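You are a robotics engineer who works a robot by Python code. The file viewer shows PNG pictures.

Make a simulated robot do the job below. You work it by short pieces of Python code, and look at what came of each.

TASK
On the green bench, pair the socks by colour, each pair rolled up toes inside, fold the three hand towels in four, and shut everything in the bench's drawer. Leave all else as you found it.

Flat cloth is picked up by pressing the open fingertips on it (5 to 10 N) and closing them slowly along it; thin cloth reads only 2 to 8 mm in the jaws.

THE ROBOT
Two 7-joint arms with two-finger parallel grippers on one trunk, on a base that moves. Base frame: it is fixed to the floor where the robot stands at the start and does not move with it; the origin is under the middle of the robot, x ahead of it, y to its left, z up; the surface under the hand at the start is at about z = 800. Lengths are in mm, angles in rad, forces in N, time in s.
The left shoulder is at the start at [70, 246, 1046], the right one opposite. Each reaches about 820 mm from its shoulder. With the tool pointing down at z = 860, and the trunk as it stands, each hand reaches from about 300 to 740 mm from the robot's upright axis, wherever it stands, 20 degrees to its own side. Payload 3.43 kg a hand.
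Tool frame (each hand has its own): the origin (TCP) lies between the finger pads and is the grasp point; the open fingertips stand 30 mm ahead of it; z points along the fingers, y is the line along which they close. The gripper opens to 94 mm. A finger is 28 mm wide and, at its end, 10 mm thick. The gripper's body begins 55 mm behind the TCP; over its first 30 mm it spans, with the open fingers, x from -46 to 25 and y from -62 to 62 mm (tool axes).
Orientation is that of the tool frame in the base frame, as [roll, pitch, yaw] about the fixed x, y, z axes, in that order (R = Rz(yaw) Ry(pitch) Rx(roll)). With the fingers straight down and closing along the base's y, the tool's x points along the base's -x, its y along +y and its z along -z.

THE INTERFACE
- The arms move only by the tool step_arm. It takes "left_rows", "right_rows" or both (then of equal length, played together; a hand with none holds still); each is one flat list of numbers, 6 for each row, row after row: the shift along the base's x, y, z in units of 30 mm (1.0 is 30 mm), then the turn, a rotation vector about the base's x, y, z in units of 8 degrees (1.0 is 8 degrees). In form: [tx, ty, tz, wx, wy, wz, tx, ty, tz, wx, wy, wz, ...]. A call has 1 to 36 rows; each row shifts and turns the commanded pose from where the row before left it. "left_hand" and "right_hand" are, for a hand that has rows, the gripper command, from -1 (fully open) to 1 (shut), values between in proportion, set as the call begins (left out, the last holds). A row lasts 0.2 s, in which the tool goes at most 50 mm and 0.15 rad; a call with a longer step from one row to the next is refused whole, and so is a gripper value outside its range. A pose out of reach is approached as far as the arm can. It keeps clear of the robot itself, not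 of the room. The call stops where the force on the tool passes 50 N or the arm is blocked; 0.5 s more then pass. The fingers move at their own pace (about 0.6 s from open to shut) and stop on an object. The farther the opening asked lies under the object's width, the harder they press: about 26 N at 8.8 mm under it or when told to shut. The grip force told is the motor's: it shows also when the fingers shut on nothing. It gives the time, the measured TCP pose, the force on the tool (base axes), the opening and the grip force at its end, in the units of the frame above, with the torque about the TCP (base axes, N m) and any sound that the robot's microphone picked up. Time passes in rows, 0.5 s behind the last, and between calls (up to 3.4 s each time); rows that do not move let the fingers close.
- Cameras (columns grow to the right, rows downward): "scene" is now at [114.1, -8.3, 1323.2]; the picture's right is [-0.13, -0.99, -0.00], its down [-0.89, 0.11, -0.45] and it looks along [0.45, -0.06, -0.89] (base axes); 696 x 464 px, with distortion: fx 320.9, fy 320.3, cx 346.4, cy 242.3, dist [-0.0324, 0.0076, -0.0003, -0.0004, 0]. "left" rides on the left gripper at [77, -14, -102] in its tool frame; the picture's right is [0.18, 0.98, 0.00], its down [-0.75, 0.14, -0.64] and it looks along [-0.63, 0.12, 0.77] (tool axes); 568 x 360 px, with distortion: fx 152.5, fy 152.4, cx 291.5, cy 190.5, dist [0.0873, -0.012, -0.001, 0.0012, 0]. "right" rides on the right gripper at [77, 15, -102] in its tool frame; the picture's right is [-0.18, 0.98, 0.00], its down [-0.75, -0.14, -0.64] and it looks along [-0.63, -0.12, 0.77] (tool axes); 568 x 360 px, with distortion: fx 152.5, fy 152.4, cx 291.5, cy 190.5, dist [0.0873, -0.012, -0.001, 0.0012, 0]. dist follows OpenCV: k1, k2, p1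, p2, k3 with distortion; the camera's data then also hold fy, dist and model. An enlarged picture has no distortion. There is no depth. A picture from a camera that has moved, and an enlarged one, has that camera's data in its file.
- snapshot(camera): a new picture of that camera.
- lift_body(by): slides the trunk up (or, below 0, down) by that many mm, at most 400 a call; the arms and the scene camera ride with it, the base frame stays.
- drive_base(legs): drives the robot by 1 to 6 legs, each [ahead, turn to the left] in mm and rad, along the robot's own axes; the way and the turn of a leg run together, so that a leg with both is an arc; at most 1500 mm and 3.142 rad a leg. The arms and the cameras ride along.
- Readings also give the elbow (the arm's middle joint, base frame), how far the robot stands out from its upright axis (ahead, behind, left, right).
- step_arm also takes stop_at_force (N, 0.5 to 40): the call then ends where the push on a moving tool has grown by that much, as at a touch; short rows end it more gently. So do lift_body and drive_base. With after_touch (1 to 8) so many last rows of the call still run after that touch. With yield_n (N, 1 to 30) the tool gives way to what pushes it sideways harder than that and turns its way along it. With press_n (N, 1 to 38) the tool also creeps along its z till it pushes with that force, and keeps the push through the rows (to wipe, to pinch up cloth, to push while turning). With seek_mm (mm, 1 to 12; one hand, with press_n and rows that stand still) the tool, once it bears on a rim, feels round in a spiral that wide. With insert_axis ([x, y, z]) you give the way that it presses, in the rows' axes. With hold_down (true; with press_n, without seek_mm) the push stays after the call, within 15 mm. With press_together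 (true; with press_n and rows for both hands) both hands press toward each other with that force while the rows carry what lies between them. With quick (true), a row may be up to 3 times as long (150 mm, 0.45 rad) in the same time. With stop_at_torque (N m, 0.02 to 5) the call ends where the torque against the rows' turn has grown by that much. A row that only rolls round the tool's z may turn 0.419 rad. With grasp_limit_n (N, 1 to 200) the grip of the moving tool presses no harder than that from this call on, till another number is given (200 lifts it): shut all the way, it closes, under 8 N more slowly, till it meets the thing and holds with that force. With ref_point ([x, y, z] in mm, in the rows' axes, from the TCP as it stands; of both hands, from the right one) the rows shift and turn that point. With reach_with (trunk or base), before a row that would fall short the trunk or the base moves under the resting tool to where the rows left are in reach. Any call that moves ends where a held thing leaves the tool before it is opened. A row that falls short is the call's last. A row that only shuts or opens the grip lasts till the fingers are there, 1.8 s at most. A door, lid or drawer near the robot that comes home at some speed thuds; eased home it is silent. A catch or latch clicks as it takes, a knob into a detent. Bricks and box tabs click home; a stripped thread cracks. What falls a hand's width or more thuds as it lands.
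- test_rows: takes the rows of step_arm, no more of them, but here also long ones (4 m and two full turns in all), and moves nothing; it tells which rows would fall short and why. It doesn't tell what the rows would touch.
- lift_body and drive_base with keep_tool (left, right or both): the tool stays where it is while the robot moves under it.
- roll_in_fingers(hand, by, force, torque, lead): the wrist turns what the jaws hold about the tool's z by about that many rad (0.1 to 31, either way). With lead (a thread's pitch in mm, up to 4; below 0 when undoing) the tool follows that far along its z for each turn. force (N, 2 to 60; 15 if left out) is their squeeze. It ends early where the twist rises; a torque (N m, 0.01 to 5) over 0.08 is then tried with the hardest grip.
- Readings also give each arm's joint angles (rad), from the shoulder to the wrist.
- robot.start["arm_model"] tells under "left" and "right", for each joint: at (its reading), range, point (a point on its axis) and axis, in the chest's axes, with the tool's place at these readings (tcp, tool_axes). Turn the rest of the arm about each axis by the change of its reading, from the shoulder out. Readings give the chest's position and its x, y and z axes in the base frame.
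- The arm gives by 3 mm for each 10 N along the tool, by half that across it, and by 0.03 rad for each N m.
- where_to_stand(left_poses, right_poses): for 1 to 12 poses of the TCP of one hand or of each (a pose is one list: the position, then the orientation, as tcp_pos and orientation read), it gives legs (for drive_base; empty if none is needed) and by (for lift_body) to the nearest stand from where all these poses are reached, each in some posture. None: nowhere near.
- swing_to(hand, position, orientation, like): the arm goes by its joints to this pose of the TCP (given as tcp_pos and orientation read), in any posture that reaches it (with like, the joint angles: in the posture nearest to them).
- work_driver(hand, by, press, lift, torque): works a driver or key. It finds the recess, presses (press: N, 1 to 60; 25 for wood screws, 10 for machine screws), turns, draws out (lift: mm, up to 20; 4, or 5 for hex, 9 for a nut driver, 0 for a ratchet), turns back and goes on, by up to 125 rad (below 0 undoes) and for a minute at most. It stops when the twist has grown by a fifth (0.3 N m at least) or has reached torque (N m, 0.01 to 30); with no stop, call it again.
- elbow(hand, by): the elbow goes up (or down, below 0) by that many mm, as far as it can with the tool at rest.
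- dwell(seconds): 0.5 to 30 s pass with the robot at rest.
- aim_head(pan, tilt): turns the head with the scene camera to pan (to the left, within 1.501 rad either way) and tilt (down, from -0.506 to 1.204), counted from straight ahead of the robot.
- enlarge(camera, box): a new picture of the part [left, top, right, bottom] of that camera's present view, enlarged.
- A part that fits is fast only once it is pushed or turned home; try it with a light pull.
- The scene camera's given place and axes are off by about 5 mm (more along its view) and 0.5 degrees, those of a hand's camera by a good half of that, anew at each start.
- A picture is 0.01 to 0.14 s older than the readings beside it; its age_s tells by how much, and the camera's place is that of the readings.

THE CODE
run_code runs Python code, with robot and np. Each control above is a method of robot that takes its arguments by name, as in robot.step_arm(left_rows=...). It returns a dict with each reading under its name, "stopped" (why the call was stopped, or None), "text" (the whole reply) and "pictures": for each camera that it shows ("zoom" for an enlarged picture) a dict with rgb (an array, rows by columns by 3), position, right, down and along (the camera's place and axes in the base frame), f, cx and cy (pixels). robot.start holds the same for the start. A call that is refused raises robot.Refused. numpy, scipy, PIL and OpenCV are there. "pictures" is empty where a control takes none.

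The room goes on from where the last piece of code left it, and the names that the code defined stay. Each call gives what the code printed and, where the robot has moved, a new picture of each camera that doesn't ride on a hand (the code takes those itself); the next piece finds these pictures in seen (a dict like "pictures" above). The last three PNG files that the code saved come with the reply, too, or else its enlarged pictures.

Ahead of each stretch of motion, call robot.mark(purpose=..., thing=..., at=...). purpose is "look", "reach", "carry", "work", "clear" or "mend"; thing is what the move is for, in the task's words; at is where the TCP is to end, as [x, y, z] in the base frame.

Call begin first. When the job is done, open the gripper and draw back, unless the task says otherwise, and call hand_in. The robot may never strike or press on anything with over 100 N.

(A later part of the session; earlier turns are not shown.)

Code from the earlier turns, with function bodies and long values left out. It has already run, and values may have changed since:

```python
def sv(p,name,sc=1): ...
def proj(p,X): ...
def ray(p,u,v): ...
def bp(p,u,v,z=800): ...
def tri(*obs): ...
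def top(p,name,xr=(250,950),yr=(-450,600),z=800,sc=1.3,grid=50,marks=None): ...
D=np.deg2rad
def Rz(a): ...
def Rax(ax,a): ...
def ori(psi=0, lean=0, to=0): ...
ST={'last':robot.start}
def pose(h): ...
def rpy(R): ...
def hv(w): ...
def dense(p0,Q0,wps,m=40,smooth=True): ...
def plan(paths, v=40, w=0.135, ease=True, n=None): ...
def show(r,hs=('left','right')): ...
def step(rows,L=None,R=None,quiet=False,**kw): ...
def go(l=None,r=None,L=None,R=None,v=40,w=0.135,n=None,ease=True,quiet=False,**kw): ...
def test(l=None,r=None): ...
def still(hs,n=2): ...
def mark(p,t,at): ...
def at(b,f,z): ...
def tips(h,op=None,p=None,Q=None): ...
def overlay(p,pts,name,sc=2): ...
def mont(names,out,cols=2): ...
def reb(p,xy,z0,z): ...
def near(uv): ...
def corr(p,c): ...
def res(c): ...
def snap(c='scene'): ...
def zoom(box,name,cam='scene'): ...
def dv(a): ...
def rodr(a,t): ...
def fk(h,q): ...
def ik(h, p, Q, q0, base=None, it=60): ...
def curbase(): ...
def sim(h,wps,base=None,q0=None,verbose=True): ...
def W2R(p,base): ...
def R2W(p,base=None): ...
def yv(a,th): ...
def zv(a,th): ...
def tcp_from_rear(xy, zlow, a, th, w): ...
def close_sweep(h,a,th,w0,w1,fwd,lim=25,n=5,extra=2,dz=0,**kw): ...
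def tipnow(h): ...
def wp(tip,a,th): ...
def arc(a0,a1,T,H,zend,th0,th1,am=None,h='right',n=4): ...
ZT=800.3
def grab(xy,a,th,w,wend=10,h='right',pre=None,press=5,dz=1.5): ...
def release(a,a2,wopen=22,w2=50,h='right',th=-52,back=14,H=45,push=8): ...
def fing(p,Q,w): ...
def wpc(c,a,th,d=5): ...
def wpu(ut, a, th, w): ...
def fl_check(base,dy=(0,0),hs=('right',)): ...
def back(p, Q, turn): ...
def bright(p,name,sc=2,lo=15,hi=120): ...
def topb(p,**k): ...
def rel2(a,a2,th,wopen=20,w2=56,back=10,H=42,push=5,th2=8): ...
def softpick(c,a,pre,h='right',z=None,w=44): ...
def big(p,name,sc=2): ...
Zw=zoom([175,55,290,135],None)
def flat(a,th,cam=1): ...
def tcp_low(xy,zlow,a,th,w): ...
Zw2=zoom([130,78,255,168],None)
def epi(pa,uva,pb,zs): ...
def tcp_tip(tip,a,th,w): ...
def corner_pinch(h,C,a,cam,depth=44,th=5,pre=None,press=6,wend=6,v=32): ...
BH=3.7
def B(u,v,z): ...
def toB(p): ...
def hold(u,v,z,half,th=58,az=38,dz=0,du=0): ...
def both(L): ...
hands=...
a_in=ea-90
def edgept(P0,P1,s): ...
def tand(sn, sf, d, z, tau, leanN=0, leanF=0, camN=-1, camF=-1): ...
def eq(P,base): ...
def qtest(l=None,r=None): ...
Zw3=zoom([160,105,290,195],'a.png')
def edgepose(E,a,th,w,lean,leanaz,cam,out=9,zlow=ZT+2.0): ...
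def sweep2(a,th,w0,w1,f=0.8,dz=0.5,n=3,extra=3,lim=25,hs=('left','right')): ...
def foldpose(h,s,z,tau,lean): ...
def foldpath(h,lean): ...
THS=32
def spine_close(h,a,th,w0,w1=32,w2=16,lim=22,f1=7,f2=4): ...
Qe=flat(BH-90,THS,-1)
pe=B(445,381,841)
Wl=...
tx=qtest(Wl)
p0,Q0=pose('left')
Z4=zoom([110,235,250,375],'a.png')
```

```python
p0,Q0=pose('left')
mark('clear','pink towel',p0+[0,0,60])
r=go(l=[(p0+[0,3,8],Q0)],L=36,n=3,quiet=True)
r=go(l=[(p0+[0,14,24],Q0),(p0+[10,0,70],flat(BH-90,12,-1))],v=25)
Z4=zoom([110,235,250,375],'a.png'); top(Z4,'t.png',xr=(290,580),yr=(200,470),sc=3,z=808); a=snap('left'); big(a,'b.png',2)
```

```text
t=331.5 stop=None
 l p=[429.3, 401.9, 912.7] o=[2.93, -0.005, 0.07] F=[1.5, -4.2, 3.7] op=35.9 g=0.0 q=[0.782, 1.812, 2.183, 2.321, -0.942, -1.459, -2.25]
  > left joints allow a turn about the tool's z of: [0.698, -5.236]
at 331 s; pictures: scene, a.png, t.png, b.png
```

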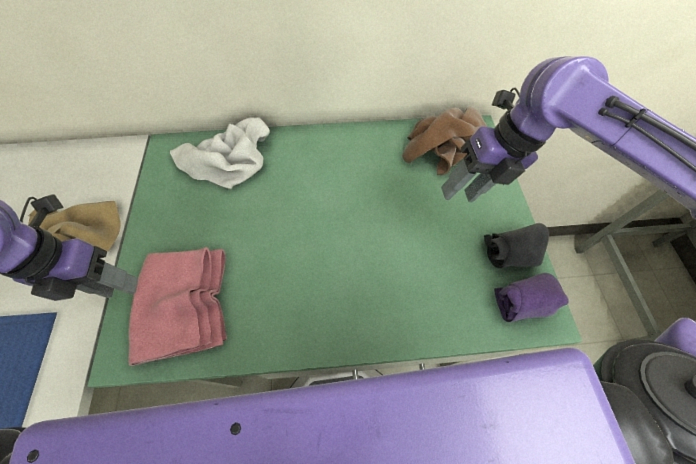

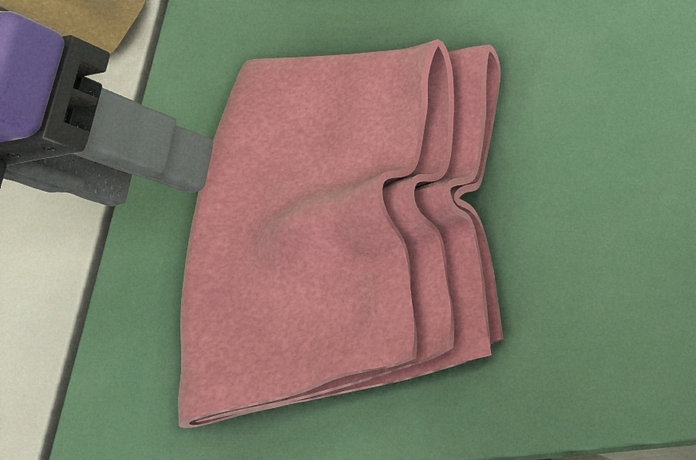

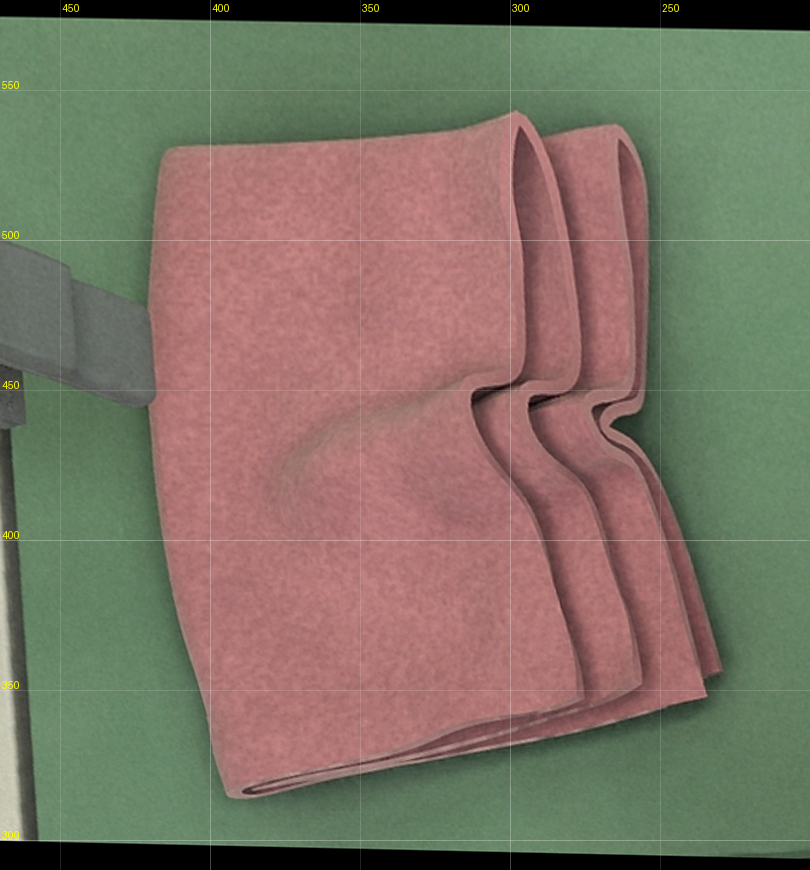

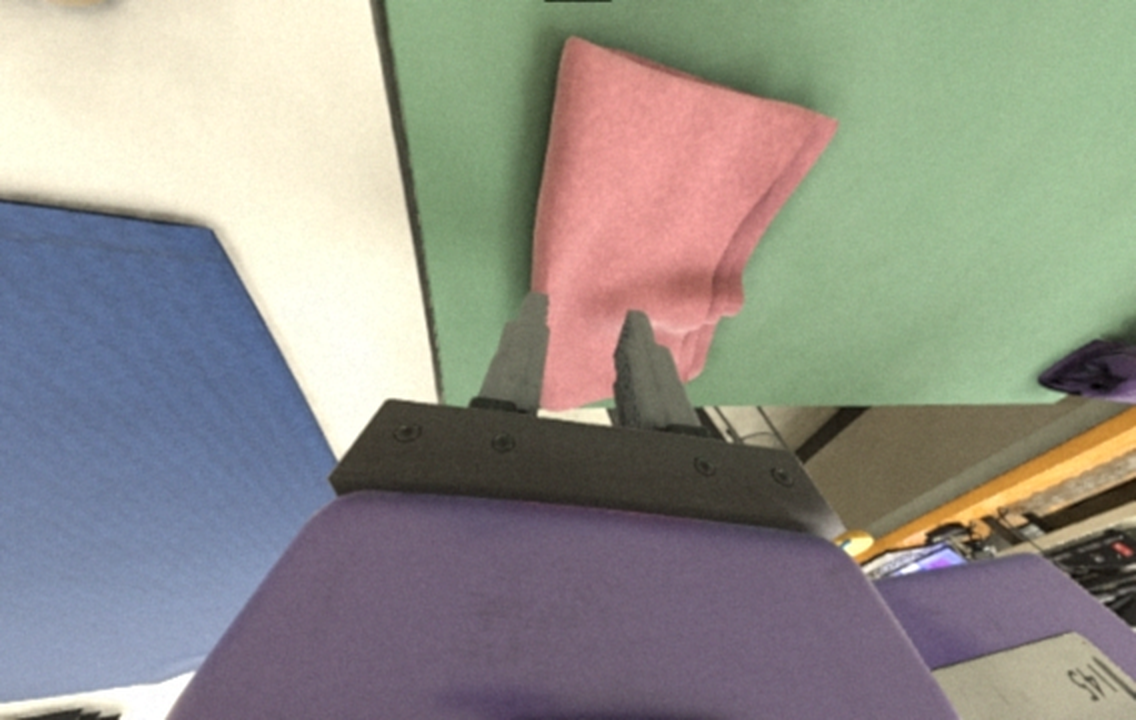

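```python
Qs=flat(6,0,-1); c=np.array([436,313,0.])
Wl=[(c+[0,35,905],flat(-30,4,-1)),(c+[0,4,875],Qs),(c+[0,0,851],Qs)]
tx=qtest(Wl+[(c+[3,-28,843],Qs)]); print(tx)
if tx.startswith('every'):
    mark('mend','pink towel',c+[0,0,843])
    r=go(l=Wl,L=94,v=30,w=0.145)
    F0=np.array(r['left_ft_force'])
    r=step({'left':np.array([[0,0,-3/30,0,0,0]]*4)},stop_at_force=3)
    print(tips('left')[:,2].min(),np.array(r['left_ft_force'])-F0)
    Z4=zoom([110,235,250,375],'a.png'); a=snap('left'); big(a,'b.png',2)
```

```text
every row is in reach
t=334.6 stop=None
 l p=[435.4, 312.6, 851.2] o=[-3.142, 0.002, 1.674] F=[2.2, -3.0, 3.6] op=94.0 g=0.0 q=[0.813, 1.367, 2.016, 2.41, -1.337, -1.778, 0.002]
  > left joints allow a turn about the tool's z of: [2.967, -2.967]
t=335.9 stop=stopped in row 4 (left hand): the force on the tool changed by as much as was asked; the commanded pose now lies on the row's line, as far along as the tool got
 l p=[435.8, 312.6, 846.0] o=[3.14, 0.002, 1.672] F=[-0.3, 0.0, 2.5] op=94.0 g=0.1 q=[0.812, 1.363, 2.0, 2.403, -1.358, -1.765, -0.007]
  > left joints allow a turn about the tool's z of: [2.967, -2.967] | stopped in row 4 (left hand): the force on the tool changed by as much as was asked; the commanded pose now lies on the row's line, as far along as the tool got
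815.881317032067 [-2.5  3.  -1.1]
at 336 s; pictures: scene, a.png, b.png
```

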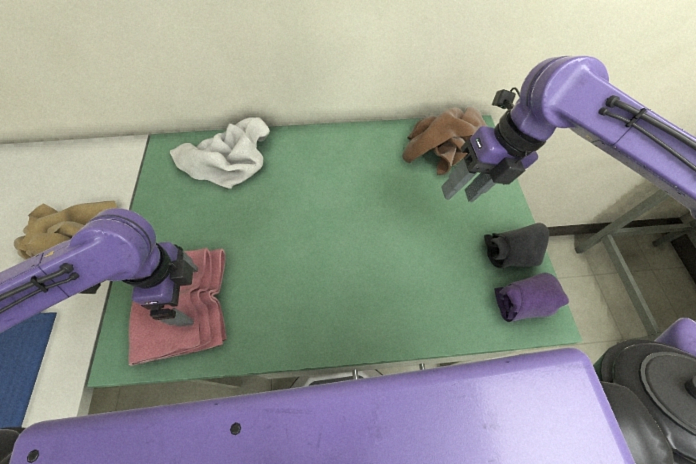

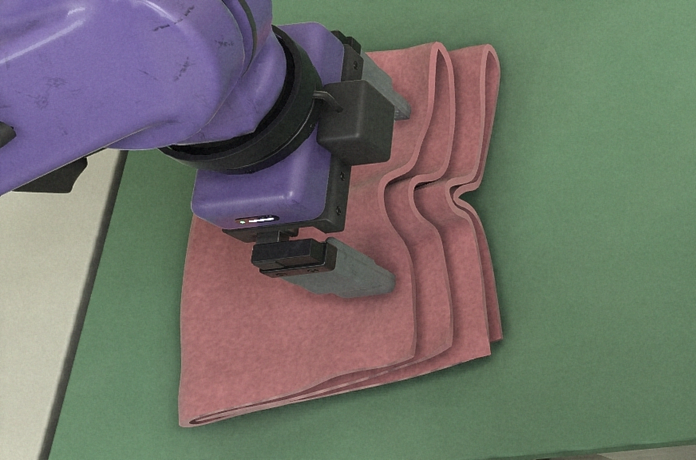

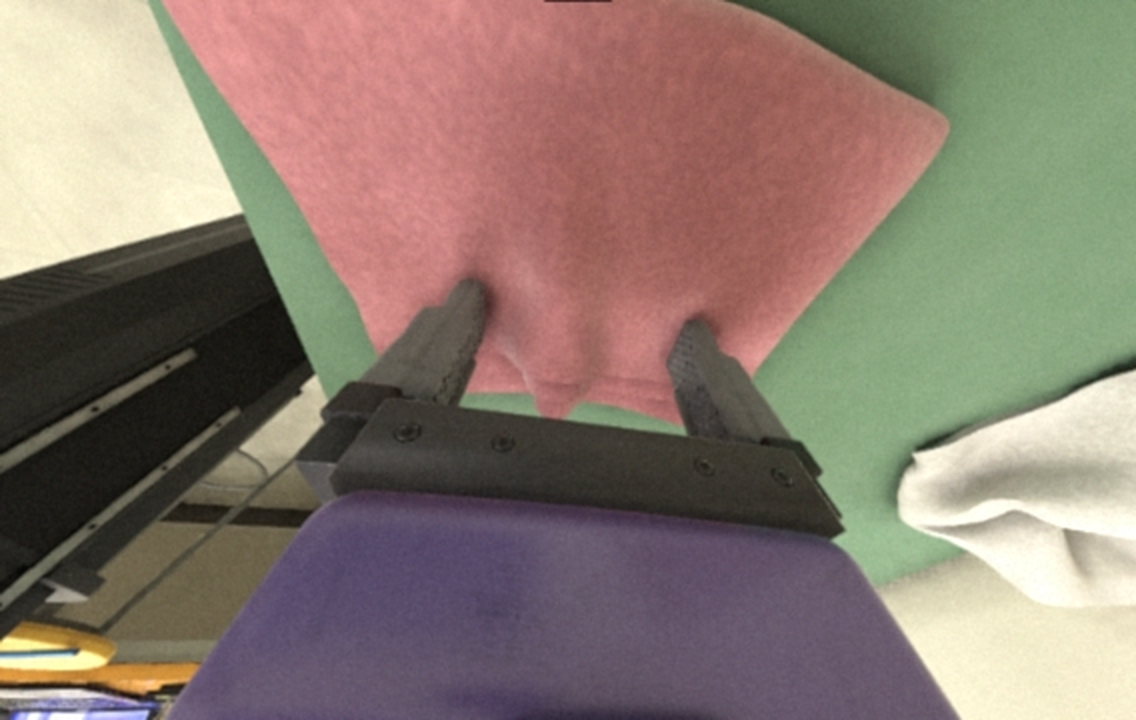

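```python
rw=np.zeros((4,6)); rw[:,:3]=dv(-83)*28/4/30; rw[0,2]=-0.8/30
r=step({'left':rw})
Z4=zoom([110,235,250,375],'a.png'); top(Z4,'t.png',xr=(290,580),yr=(200,470),sc=3,z=808)
```

```text
t=337.2 stop=None
 l p=[439.5, 286.9, 845.2] o=[3.14, -0.003, 1.676] F=[-1.1, 4.6, 3.3] op=94.0 g=0.1 q=[0.848, 1.258, 1.962, 2.396, -1.356, -1.843, 0.112]
  > left joints allow a turn about the tool's z of: [3.142, -2.793]
at 337 s; pictures: scene, a.png, t.png
```

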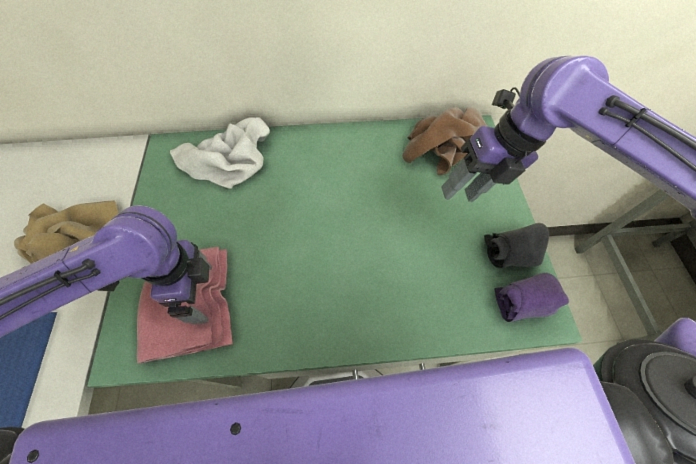

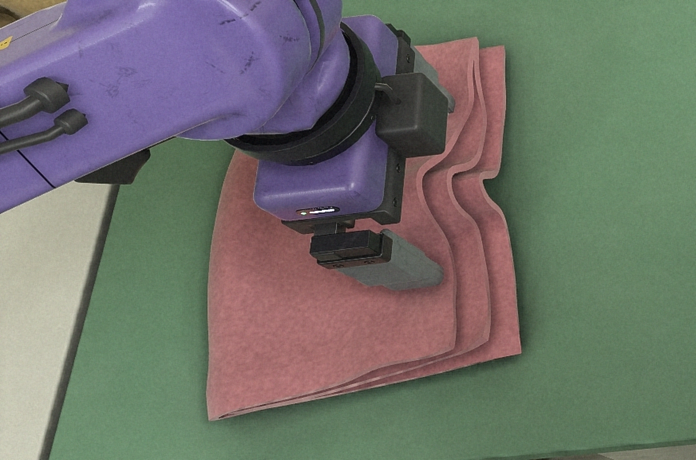

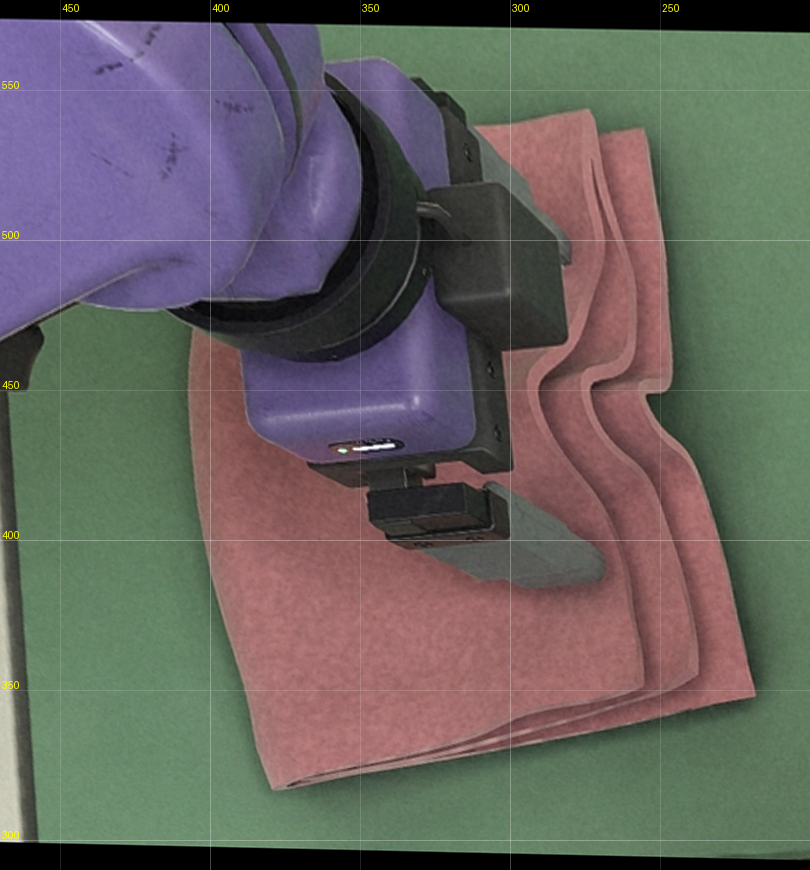

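```python
sv(Zw,'a.png'); sv(Zw2,'b.png'); 
Zw4=zoom([160,125,240,195],'c.png')
for z in (Zw,Zw2,Zw3,Zw4): print(z['position'],z['f'])
```

```text
[ 164.67576619   20.66698125 1313.88926509] 1777.9
[ 225.00831674   15.25797172 1313.78796606] 1587.2
[ 244.96631339   23.57987259 1397.18926509] 1602.3
[ 244.47113019   23.87744411 1397.99176135] 2065.2
at 337 s; pictures: a.png, b.png, c.png
```

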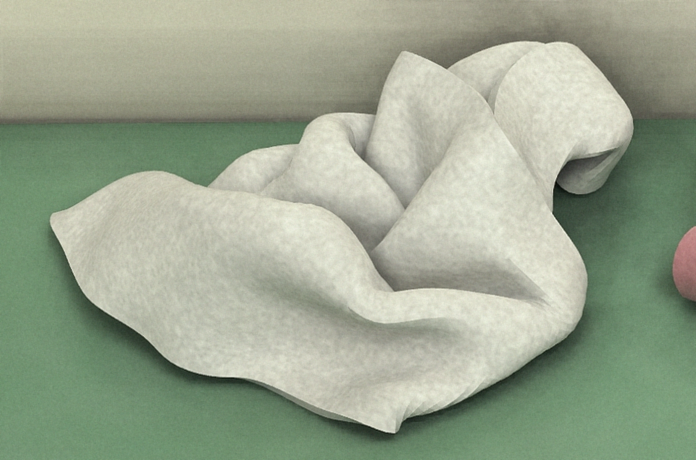

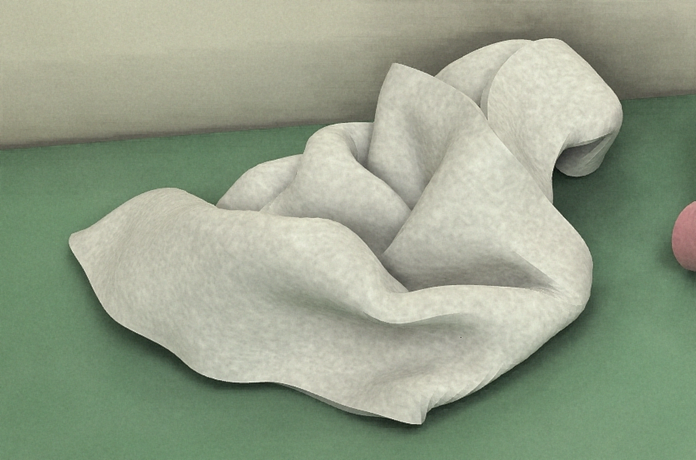

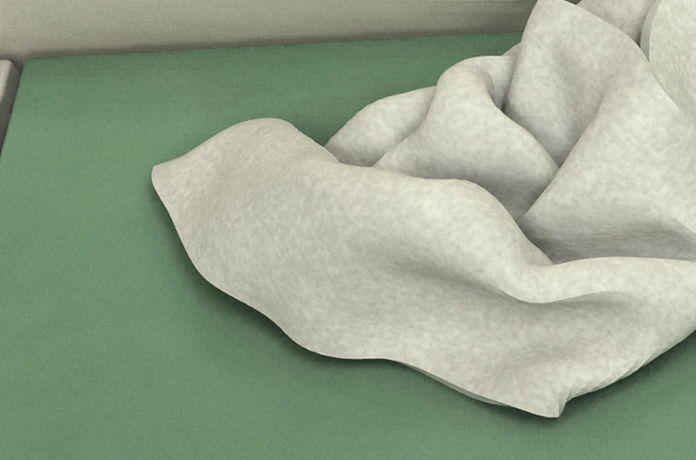

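```python
WA=tri((Zw,51,217),(Zw2,69,240),(Zw4,152,173)); WP=tri((Zw,405,52),(Zw2,395,64),(Zw3,373,97)); WF=tri((Zw,395,433),(Zw2,421,423),(Zw3,385,425))
print(WA,WP,WF)
p0,Q0=pose('left')
Qa=flat(-10,22,-1)
Wl=[(p0+[0,0,30],Q0),(np.array([560,370,935.]),flat(0,10,-1)),(np.array([715,440,935.]),Qa)]
print(qtest(Wl))
```

```text
(array([810.43204585, 437.61957225, 802.28484283]), [0.4761135288899054, 0.7061156780540109, 0.4691025913946635]) (array([830.05584476, 272.46813637, 868.58226967]), [0.25443670821215947, 0.3687737397262146, 0.31889630291559407]) (array([698.29523403, 270.80305054, 797.91574116]), [0.3664160183740793, 0.12116164562124851, 0.2504613317627179])
every row is in reach
at 337 s; pictures: scene
```

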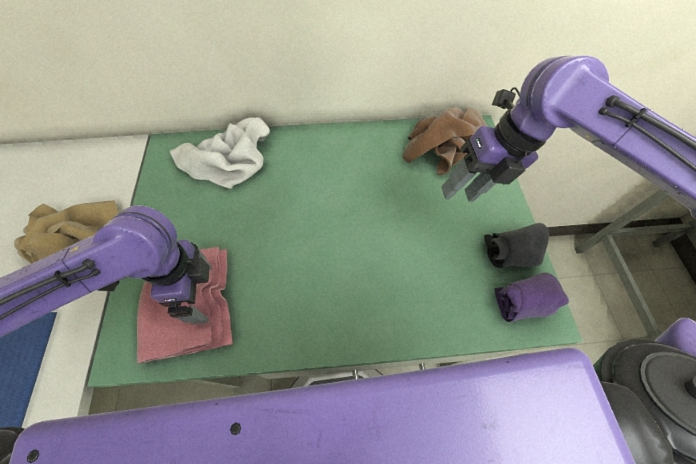

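```python
def leanQ(a,th,cam,lean,leanaz): return Rax(np.cross([0,0,-1.],dv(leanaz)),lean)@flat(a,th,cam)
Qa=leanQ(-100,5,1,16,-10)
Wl=[(p0+[0,0,32],Q0),(np.array([560,345,915.]),Rz(30)@Q0),(np.array([775,428,895.]),Qa)]
tx=qtest(Wl); print(tx)
if tx.startswith('every'):
    mark('reach','white towel',[795,420,832])
    r=go(l=Wl,L=56,v=42)
    pl=snap('left'); big(pl,'a.png',2); Z4=zoom([110,235,250,375],'b.png')
```

```text
every row is in reach
t=340.1 stop=None
 l p=[774.5, 426.6, 894.3] o=[-3.049, 0.281, 2.962] F=[-0.8, 2.3, -3.1] op=56.4 g=0.1 q=[1.223, 0.641, 2.114, 0.922, -1.368, -1.658, 0.379]
  > left joints allow a turn about the tool's z of: [3.316, -2.618]
at 340 s; pictures: scene, a.png, b.png
```

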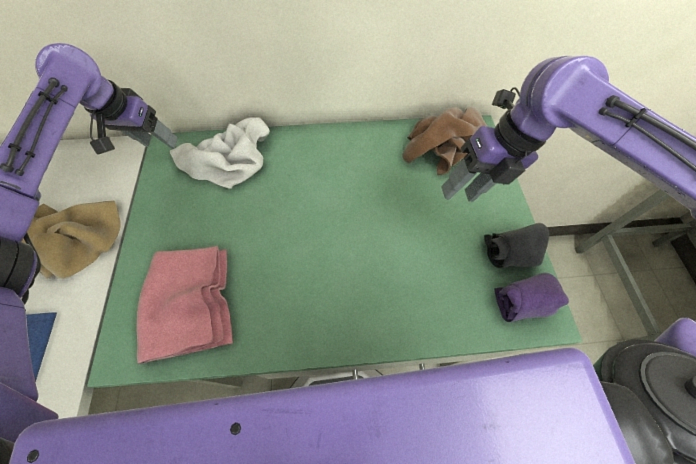

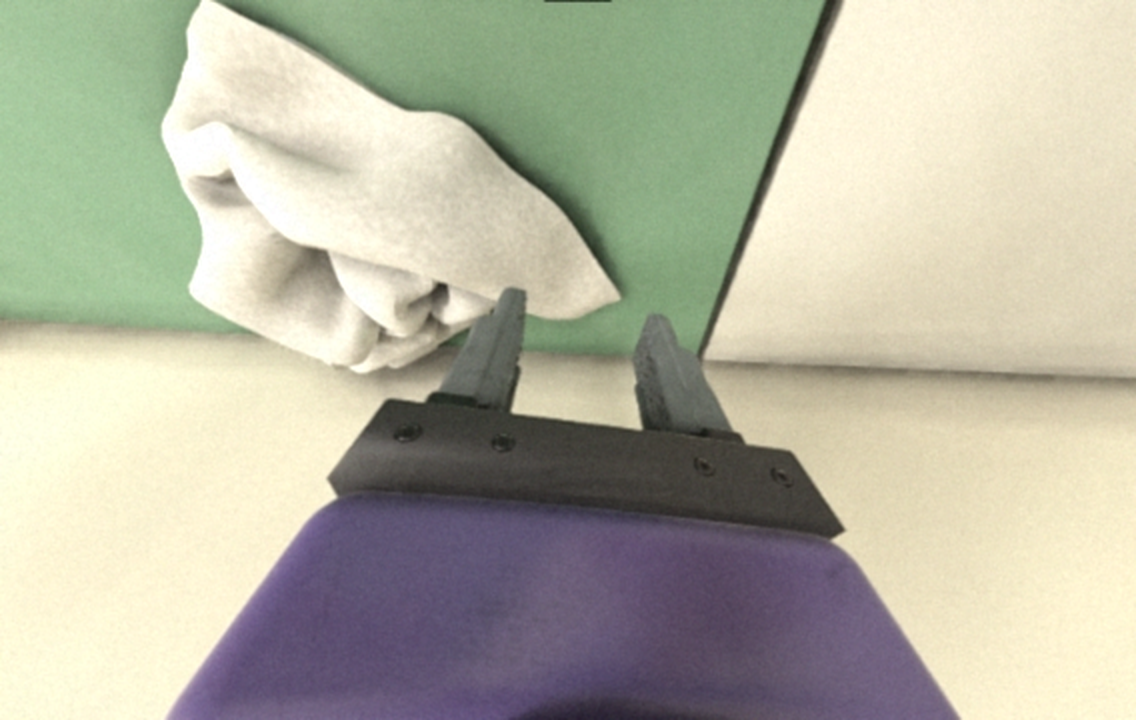

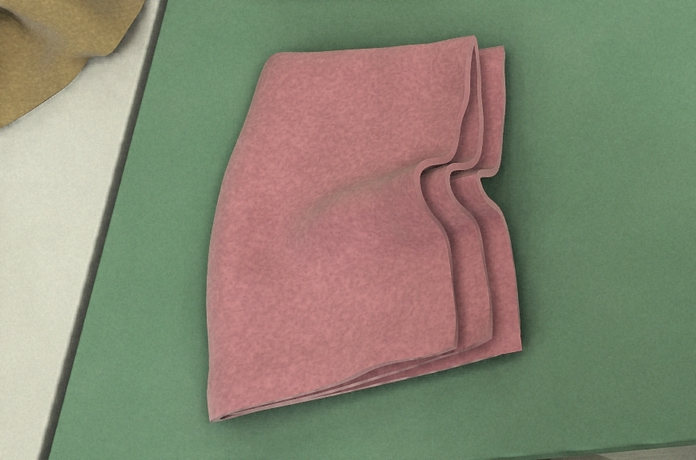

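```python
a=zoom([240,95,345,175],'a.png','left'); b=zoom([70,0,190,90],'b.png','left'); c=zoom([85,105,265,200],'c.png','left')
```

```text
at 340 s; pictures: a.png, b.png, c.png
```

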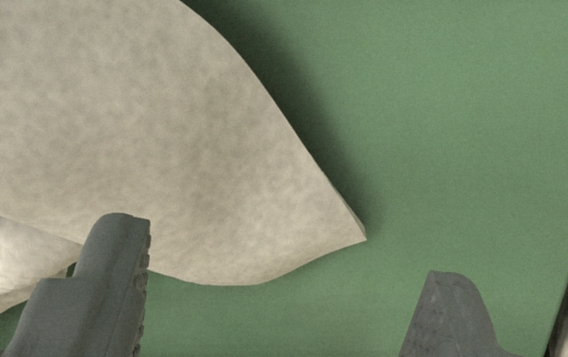

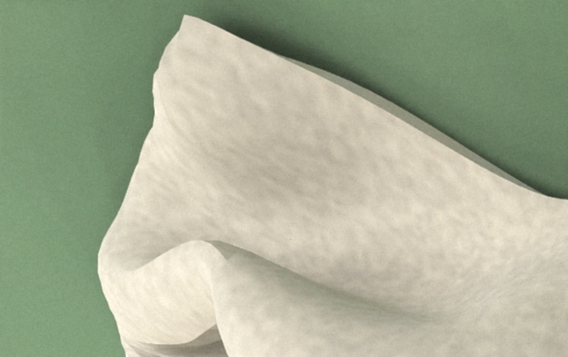

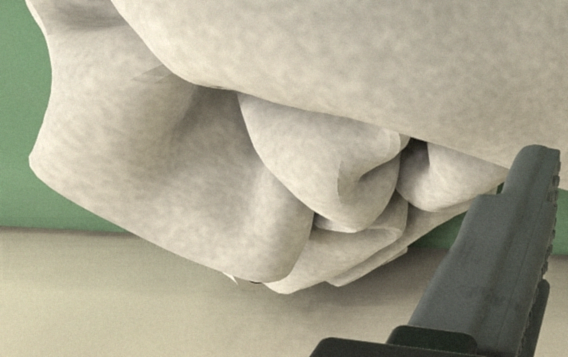

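```python
WA,er=tri((Zw2,69,240),(Zw4,152,173),(a,366,239)); print(WA,er)
print(bp(a,260,283,808),bp(a,240,50,810),bp(a,300,140,808))
for lean in (6,10,14):
    g=edgepose(WA,-98,4,46,lean,-8,1,out=8,zlow=ZT+1.5)
    print(lean,g[0],qtest([(g[0]+[0,0,25],g[1]),g])[:150])
```

```text
[812.57759768 438.57796484 800.90952478] [1.1822362584296928, 0.3307908962507772, 1.4446800811845135]
[828.89068736 406.31738253 808.        ] [755.18982518 405.64995205 810.        ] [778.33246138 419.20976202 808.        ]
6 [807.52520054 426.31045714 835.31573042] left hand would fall short: row 1, 2 (row 1: the arm is stretched; short by 16.0 mm and 0.07 rad; no clear posture reaches the last pose from here; it
10 [805.3669748  426.61377598 835.97033045] left hand would fall short: row 1, 2 (row 1: the arm is stretched; short by 5.0 mm and 0.017 rad; the last pose is in reach with the trunk moved by -1
14 [803.23516485 426.91338233 836.45845605] every row is in reach
at 340 s; pictures: scene
```

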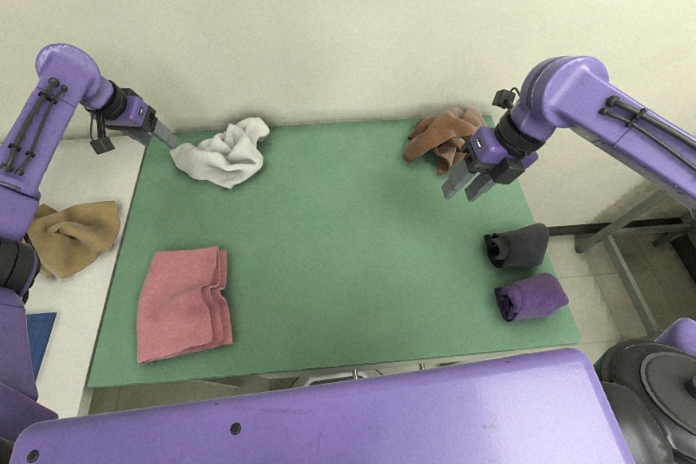

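```python
def pinch(h,g,a,th,w,pre=None,wend=5,f=0.75,v=26,lim=25):
    k=h[0]
    r=go(**{k:(pre or [])+[(g[0]+[0,0,24],g[1]),(g[0]+[0,0,5],g[1])],k.upper():w},v=v,w=0.145,quiet=True)
    F0=np.array(r[h+'_ft_force'])
    r=step({h:np.array([[0,0,-5/30,0,0,0],[0]*6])},quiet=True)
    dF=np.array(r[h+'_ft_force'])-F0; print('low',tips(h)[:,2].min().round(1),dF.round(1))
    rw=np.zeros((6,6)); d=dv(a)*(w-wend)/2*f-[0,0,(w-wend)/2*np.sin(D(th))-0.5]; rw[:3,:3]=d/3/30
    rw[0,2]+=np.clip((dF[2]-6)*0.3,-2,2)/30
    return step({h:rw},**{k.upper():0},grasp_limit_n=lim)
g=edgepose(WA+[7,0,0],-98,4,48,15,-8,1,out=8,zlow=798.8)
tx=qtest([(g[0]+[0,0,25],g[1]),g]); print(tx)
if tx.startswith('every'):
    mark('reach','white towel',g[0])
    r=pinch('left',g,-98,4,48)
    a=zoom([225,105,365,205],'a.png','left')
```

```text
every row is in reach
low 801.5 [ 0.1 -0.2  5.3]
t=344.0 stop=None
 l p=[808.4, 412.1, 835.0] o=[-3.084, 0.267, 3.002] F=[0.7, 6.9, 2.3] op=4.4 g=26.3 q=[1.258, 0.368, 2.091, 0.473, -1.517, -1.471, 0.195]
  > left joints allow a turn about the tool's z of: [3.142, -2.793]
at 344 s; pictures: scene, a.png
```

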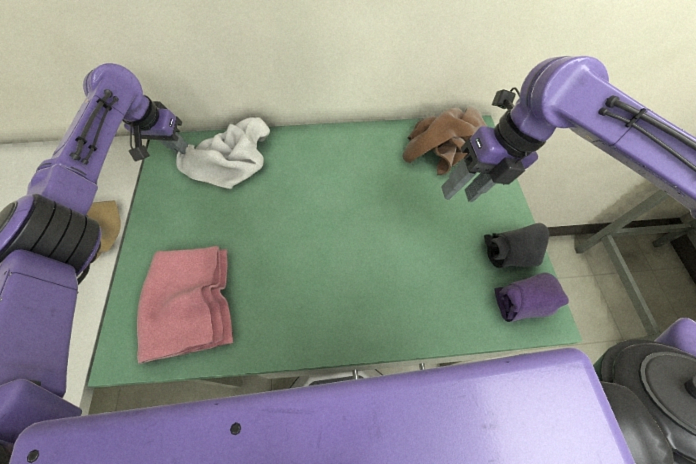

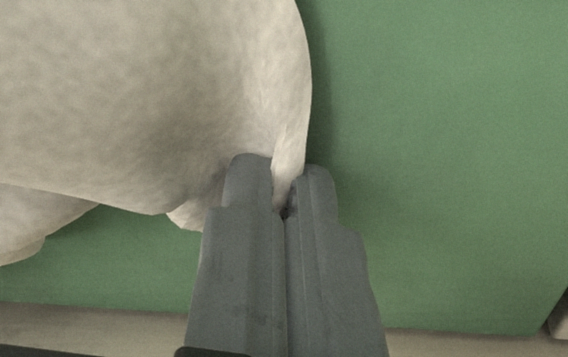

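```python
def tp(tip,a,th,cam): return (np.array(tip,float)-30*zv(a,th),flat(a,th,cam))
p0,Q0=pose('left')
Wl=[(p0+[-18,-12,60],Q0),(np.array([735,320,1010.]),leanQ(-88,20,1,12,0)),tp([660,190,1095],-78,38,1),tp([610,95,1150],-70,52,1)]
tx=qtest(Wl); print(tx)
if tx.startswith('every'):
    mark('carry','white towel',Wl[-1][0]+[0,0,126])
    r=go(l=Wl,v=38)
    r=robot.lift_body(by=126); ST['last']=r; show(r)
    p=snap('scene'); big(p,'s.png',2); hands()
```

```text
every row is in reach
t=347.8 stop=None
 l p=[602.0, 115.1, 1165.1] o=[-2.229, -0.002, -2.794] F=[0.8, 3.2, -8.2] op=4.4 g=26.6 q=[1.485, 0.81, 2.119, 1.911, -0.881, -1.363, 1.744]
  > left joints allow a turn about the tool's z of: [4.887, -2.793]
t=350.3 stop=None
 l p=[602.1, 115.0, 1289.8] o=[-2.227, -0.003, -2.794] F=[0.5, 3.3, -8.7] op=4.4 g=26.3 q=[1.466, 0.812, 2.129, 1.918, -0.892, -1.36, 1.742]
 r p=[580.1, -199.2, 1086.8] o=[-2.826, 0.0, 0.099] F=[-0.2, -7.1, -4.0] op=40.3 g=0.0 q=[1.18, 1.365, 2.021, 2.1, -0.826, -1.754, -1.88]
at 353 s; pictures: scene, s.png, h.png
```

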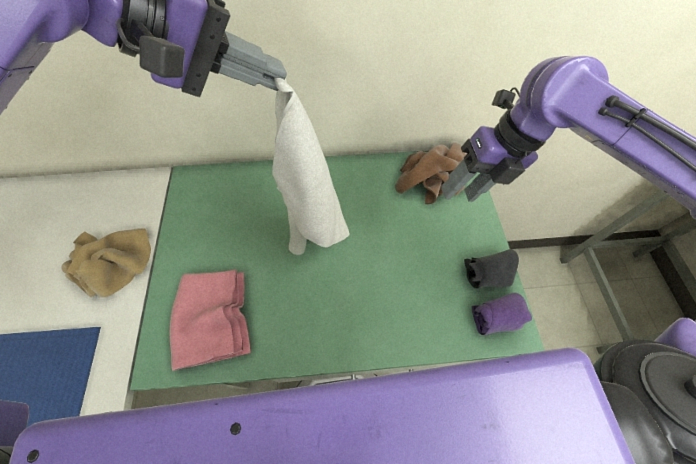

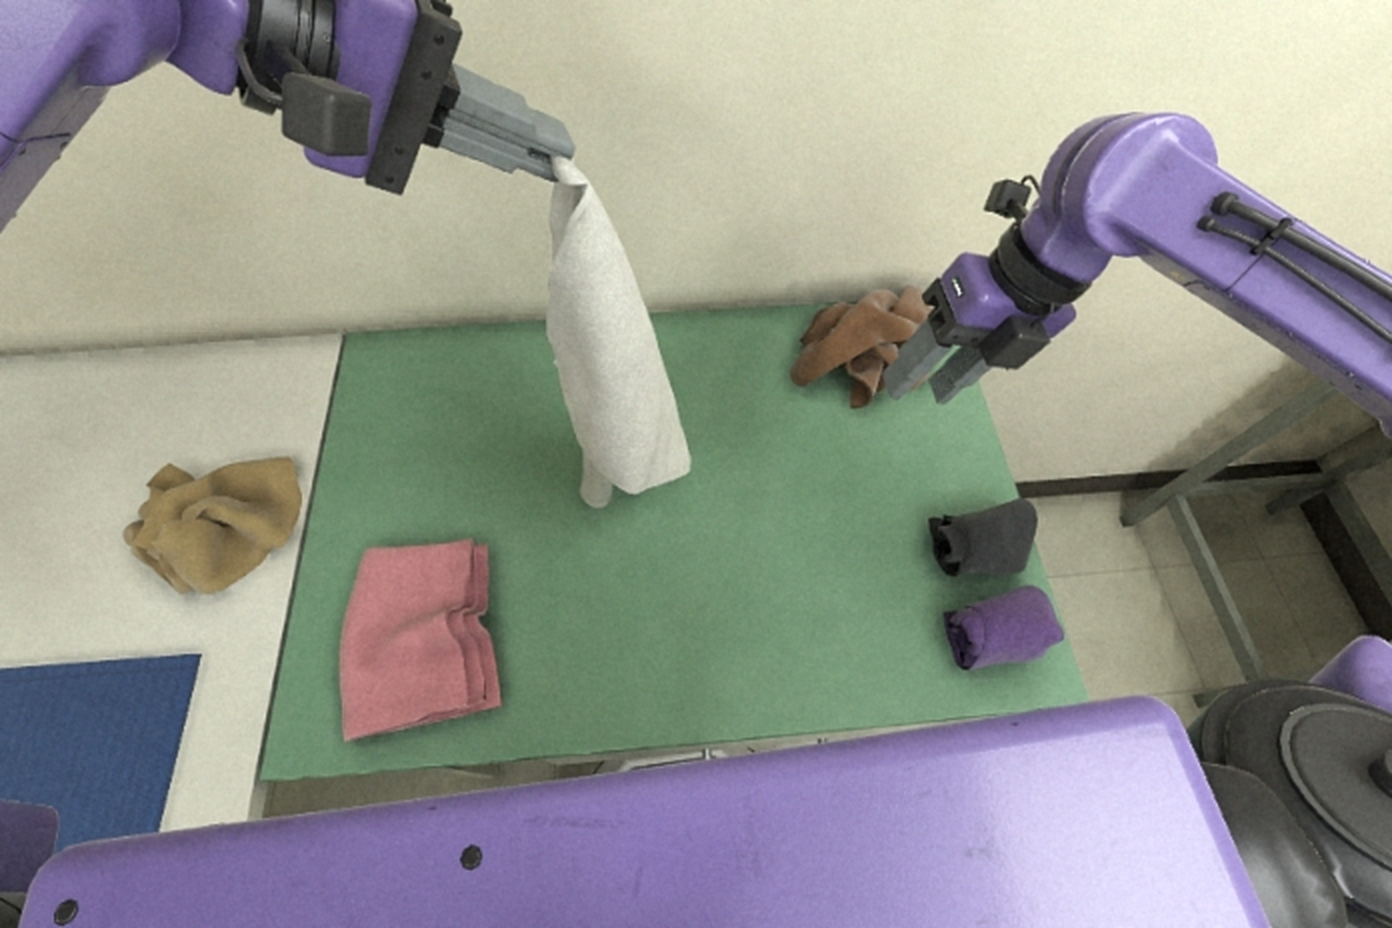

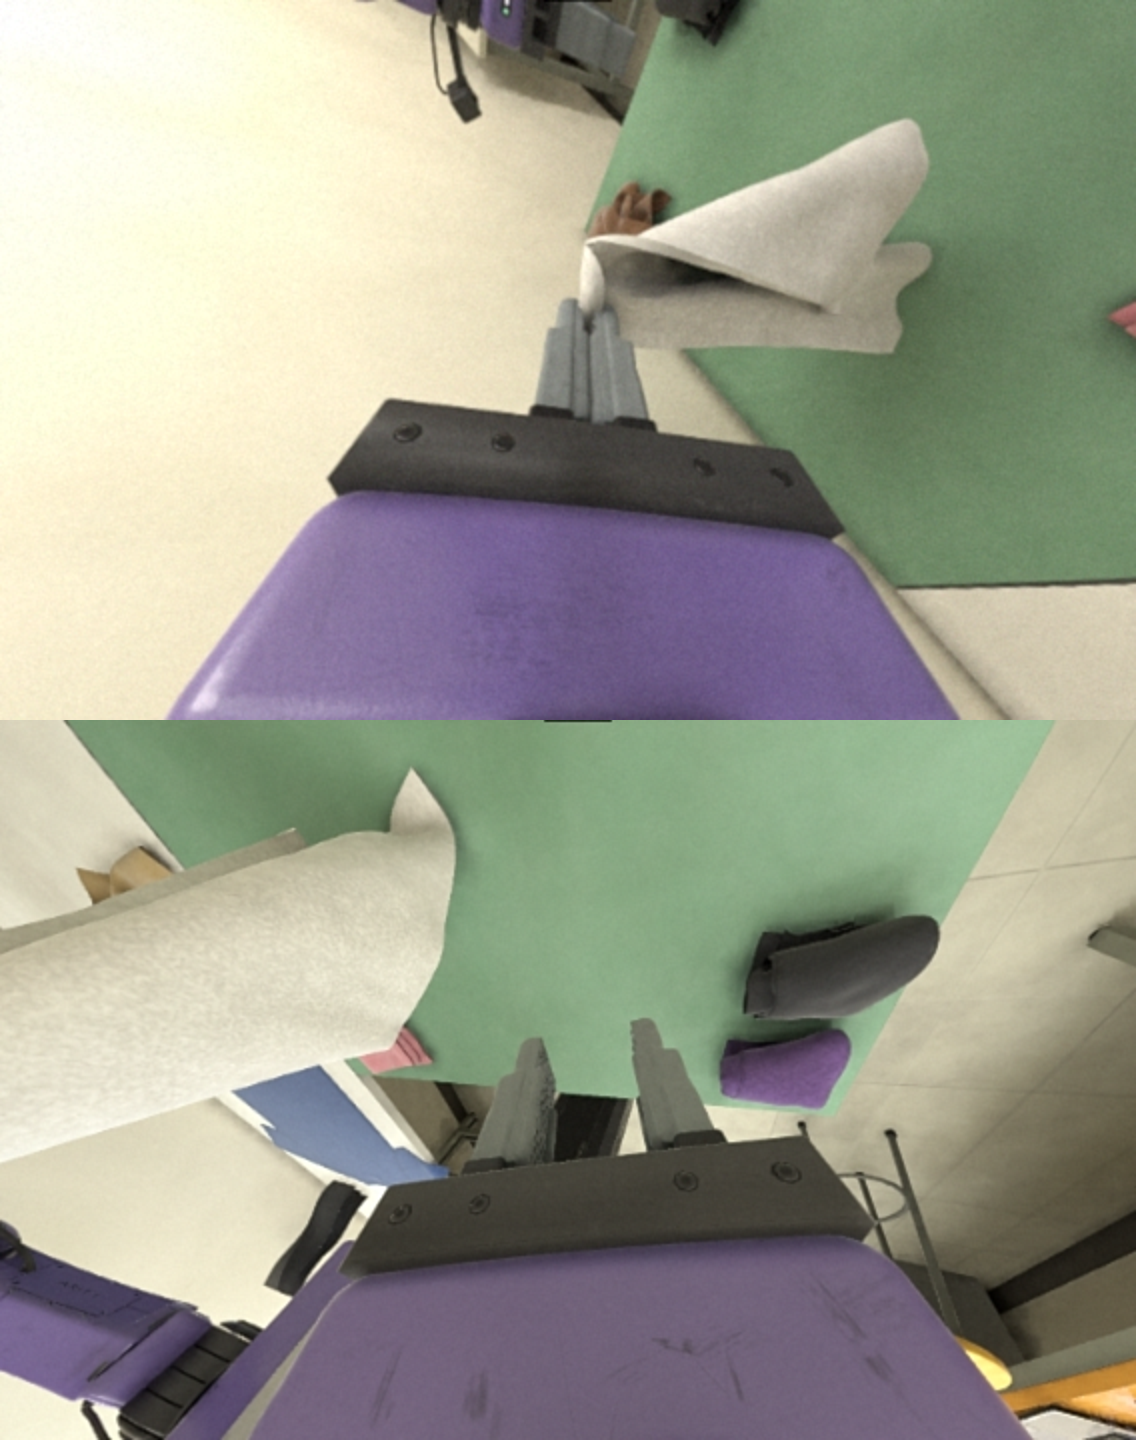

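```python
a=zoom([280,40,490,200],'a.png','left'); b=zoom([80,0,260,190],'b.png','right'); c=zoom([240,130,380,270],'c.png')
```

```text
at 357 s; pictures: a.png, b.png, c.png
```

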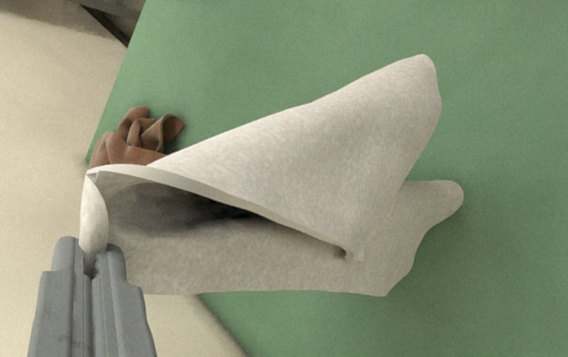

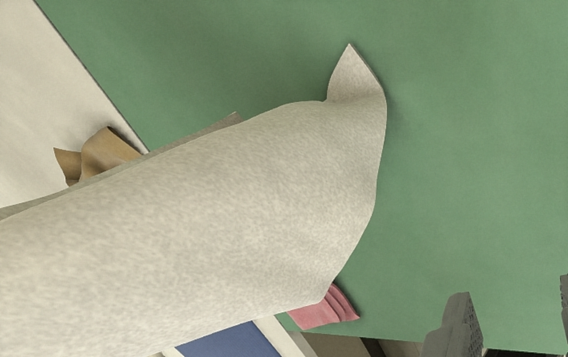

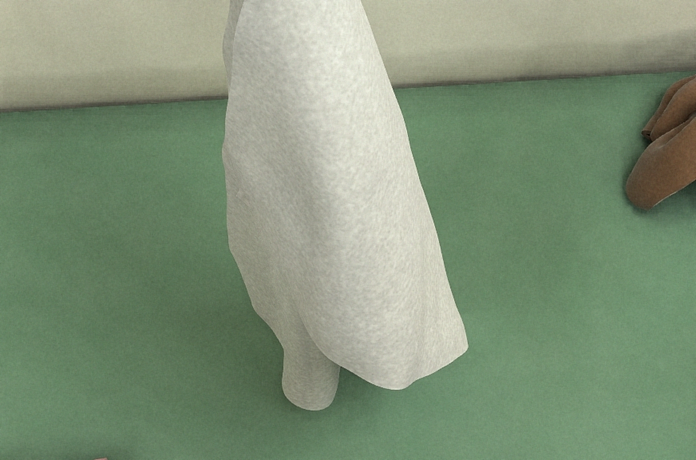

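```python
t=tipnow('left'); print(t)
Dp,er=tri((a,386,296),(b,234,111)); print('D',Dp,er,np.linalg.norm(Dp-t),proj(c,Dp))
print('C',bp(b,350,42,803))
for uv in [(224,150),(231,250),(256,312)]:
    X,er=tri((a,363,259),(c,*uv)); print('B?',uv,X.round(),np.round(er,1),np.linalg.norm(X-t).round())
X,er=tri((a,432,58),(c,467,347),(b,322,302)); print('bulge',X.round(),np.round(er,1))
X,er=tri((a,462,192),(c,310,410)); print('foot',X.round(),np.round(er,1))
d=zoom([385,125,455,185],'a.png','left')
```

```text
[ 610.14508141   92.63339128 1271.49668119]
D [664.67011782 171.47271284 870.10206754] [2.7599024199274225, 2.7599024199273927] 412.68178309013746 [243.49587334 272.22980173]
C [703.31572806  51.15422279 803.        ]
B? (224, 150) [ 590.  137. 1099.] [3.1 3.1] 180.0
B? (231, 250) [611. 143. 994.] [12.9 12.9] 282.0
B? (256, 312) [637. 142. 889.] [21.4 21.4] 386.0
bulge [520.  29. 991.] [21.8 21.6  2.1]
foot [572. 124. 828.] [0.2 0.2]
at 358 s; pictures: a.png
```

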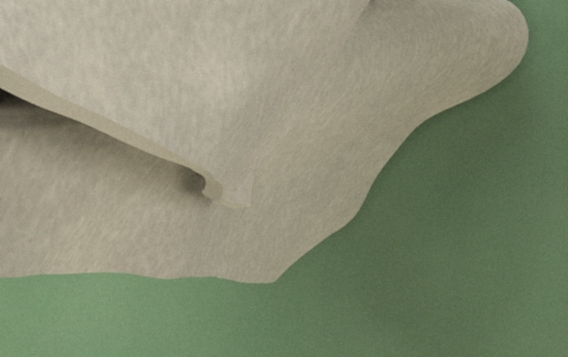

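```python
Wl=[tp([612,85,1318],-62,35,1),tp([614,70,1335],-25,15,1),tp([614,55,1338],25,6,1),tp([614,50,1338],75,0,1)]
tx=qtest(Wl); print(tx)
o=sim('left',Wl)
```

```text
left hand would fall short: row 4 (row 4: the arm would meet the robot's body; short by 5.0 mm and 0.908 rad; another posture of the arm reaches the last pose; with reach_with the robot looks for a place from which the rows are in reach)
   l [ 604.  100. 1343.] err 0 0.00 [ 1.83  0.61  1.96  1.7  -0.73 -1.74  2.13] elbow [ 396.  443. 1333.]
   l [ 607.   73. 1364.] err 0 0.00 [ 2.21  0.3   1.6   1.38 -0.45 -2.06  2.87] elbow [ 392.  357. 1428.]
   l [ 611.   54. 1368.] err 2 0.01 [ 2.86 -0.37  0.35  1.1   0.77 -1.9   2.97] elbow [ 284.  172. 1504.]
   l [ 614.   50. 1368.] err 91 0.42 [ 2.94 -0.37  0.1   1.48  1.02 -1.49  2.97] elbow [ 266.  177. 1514.]
at 358 s; pictures: scene
```

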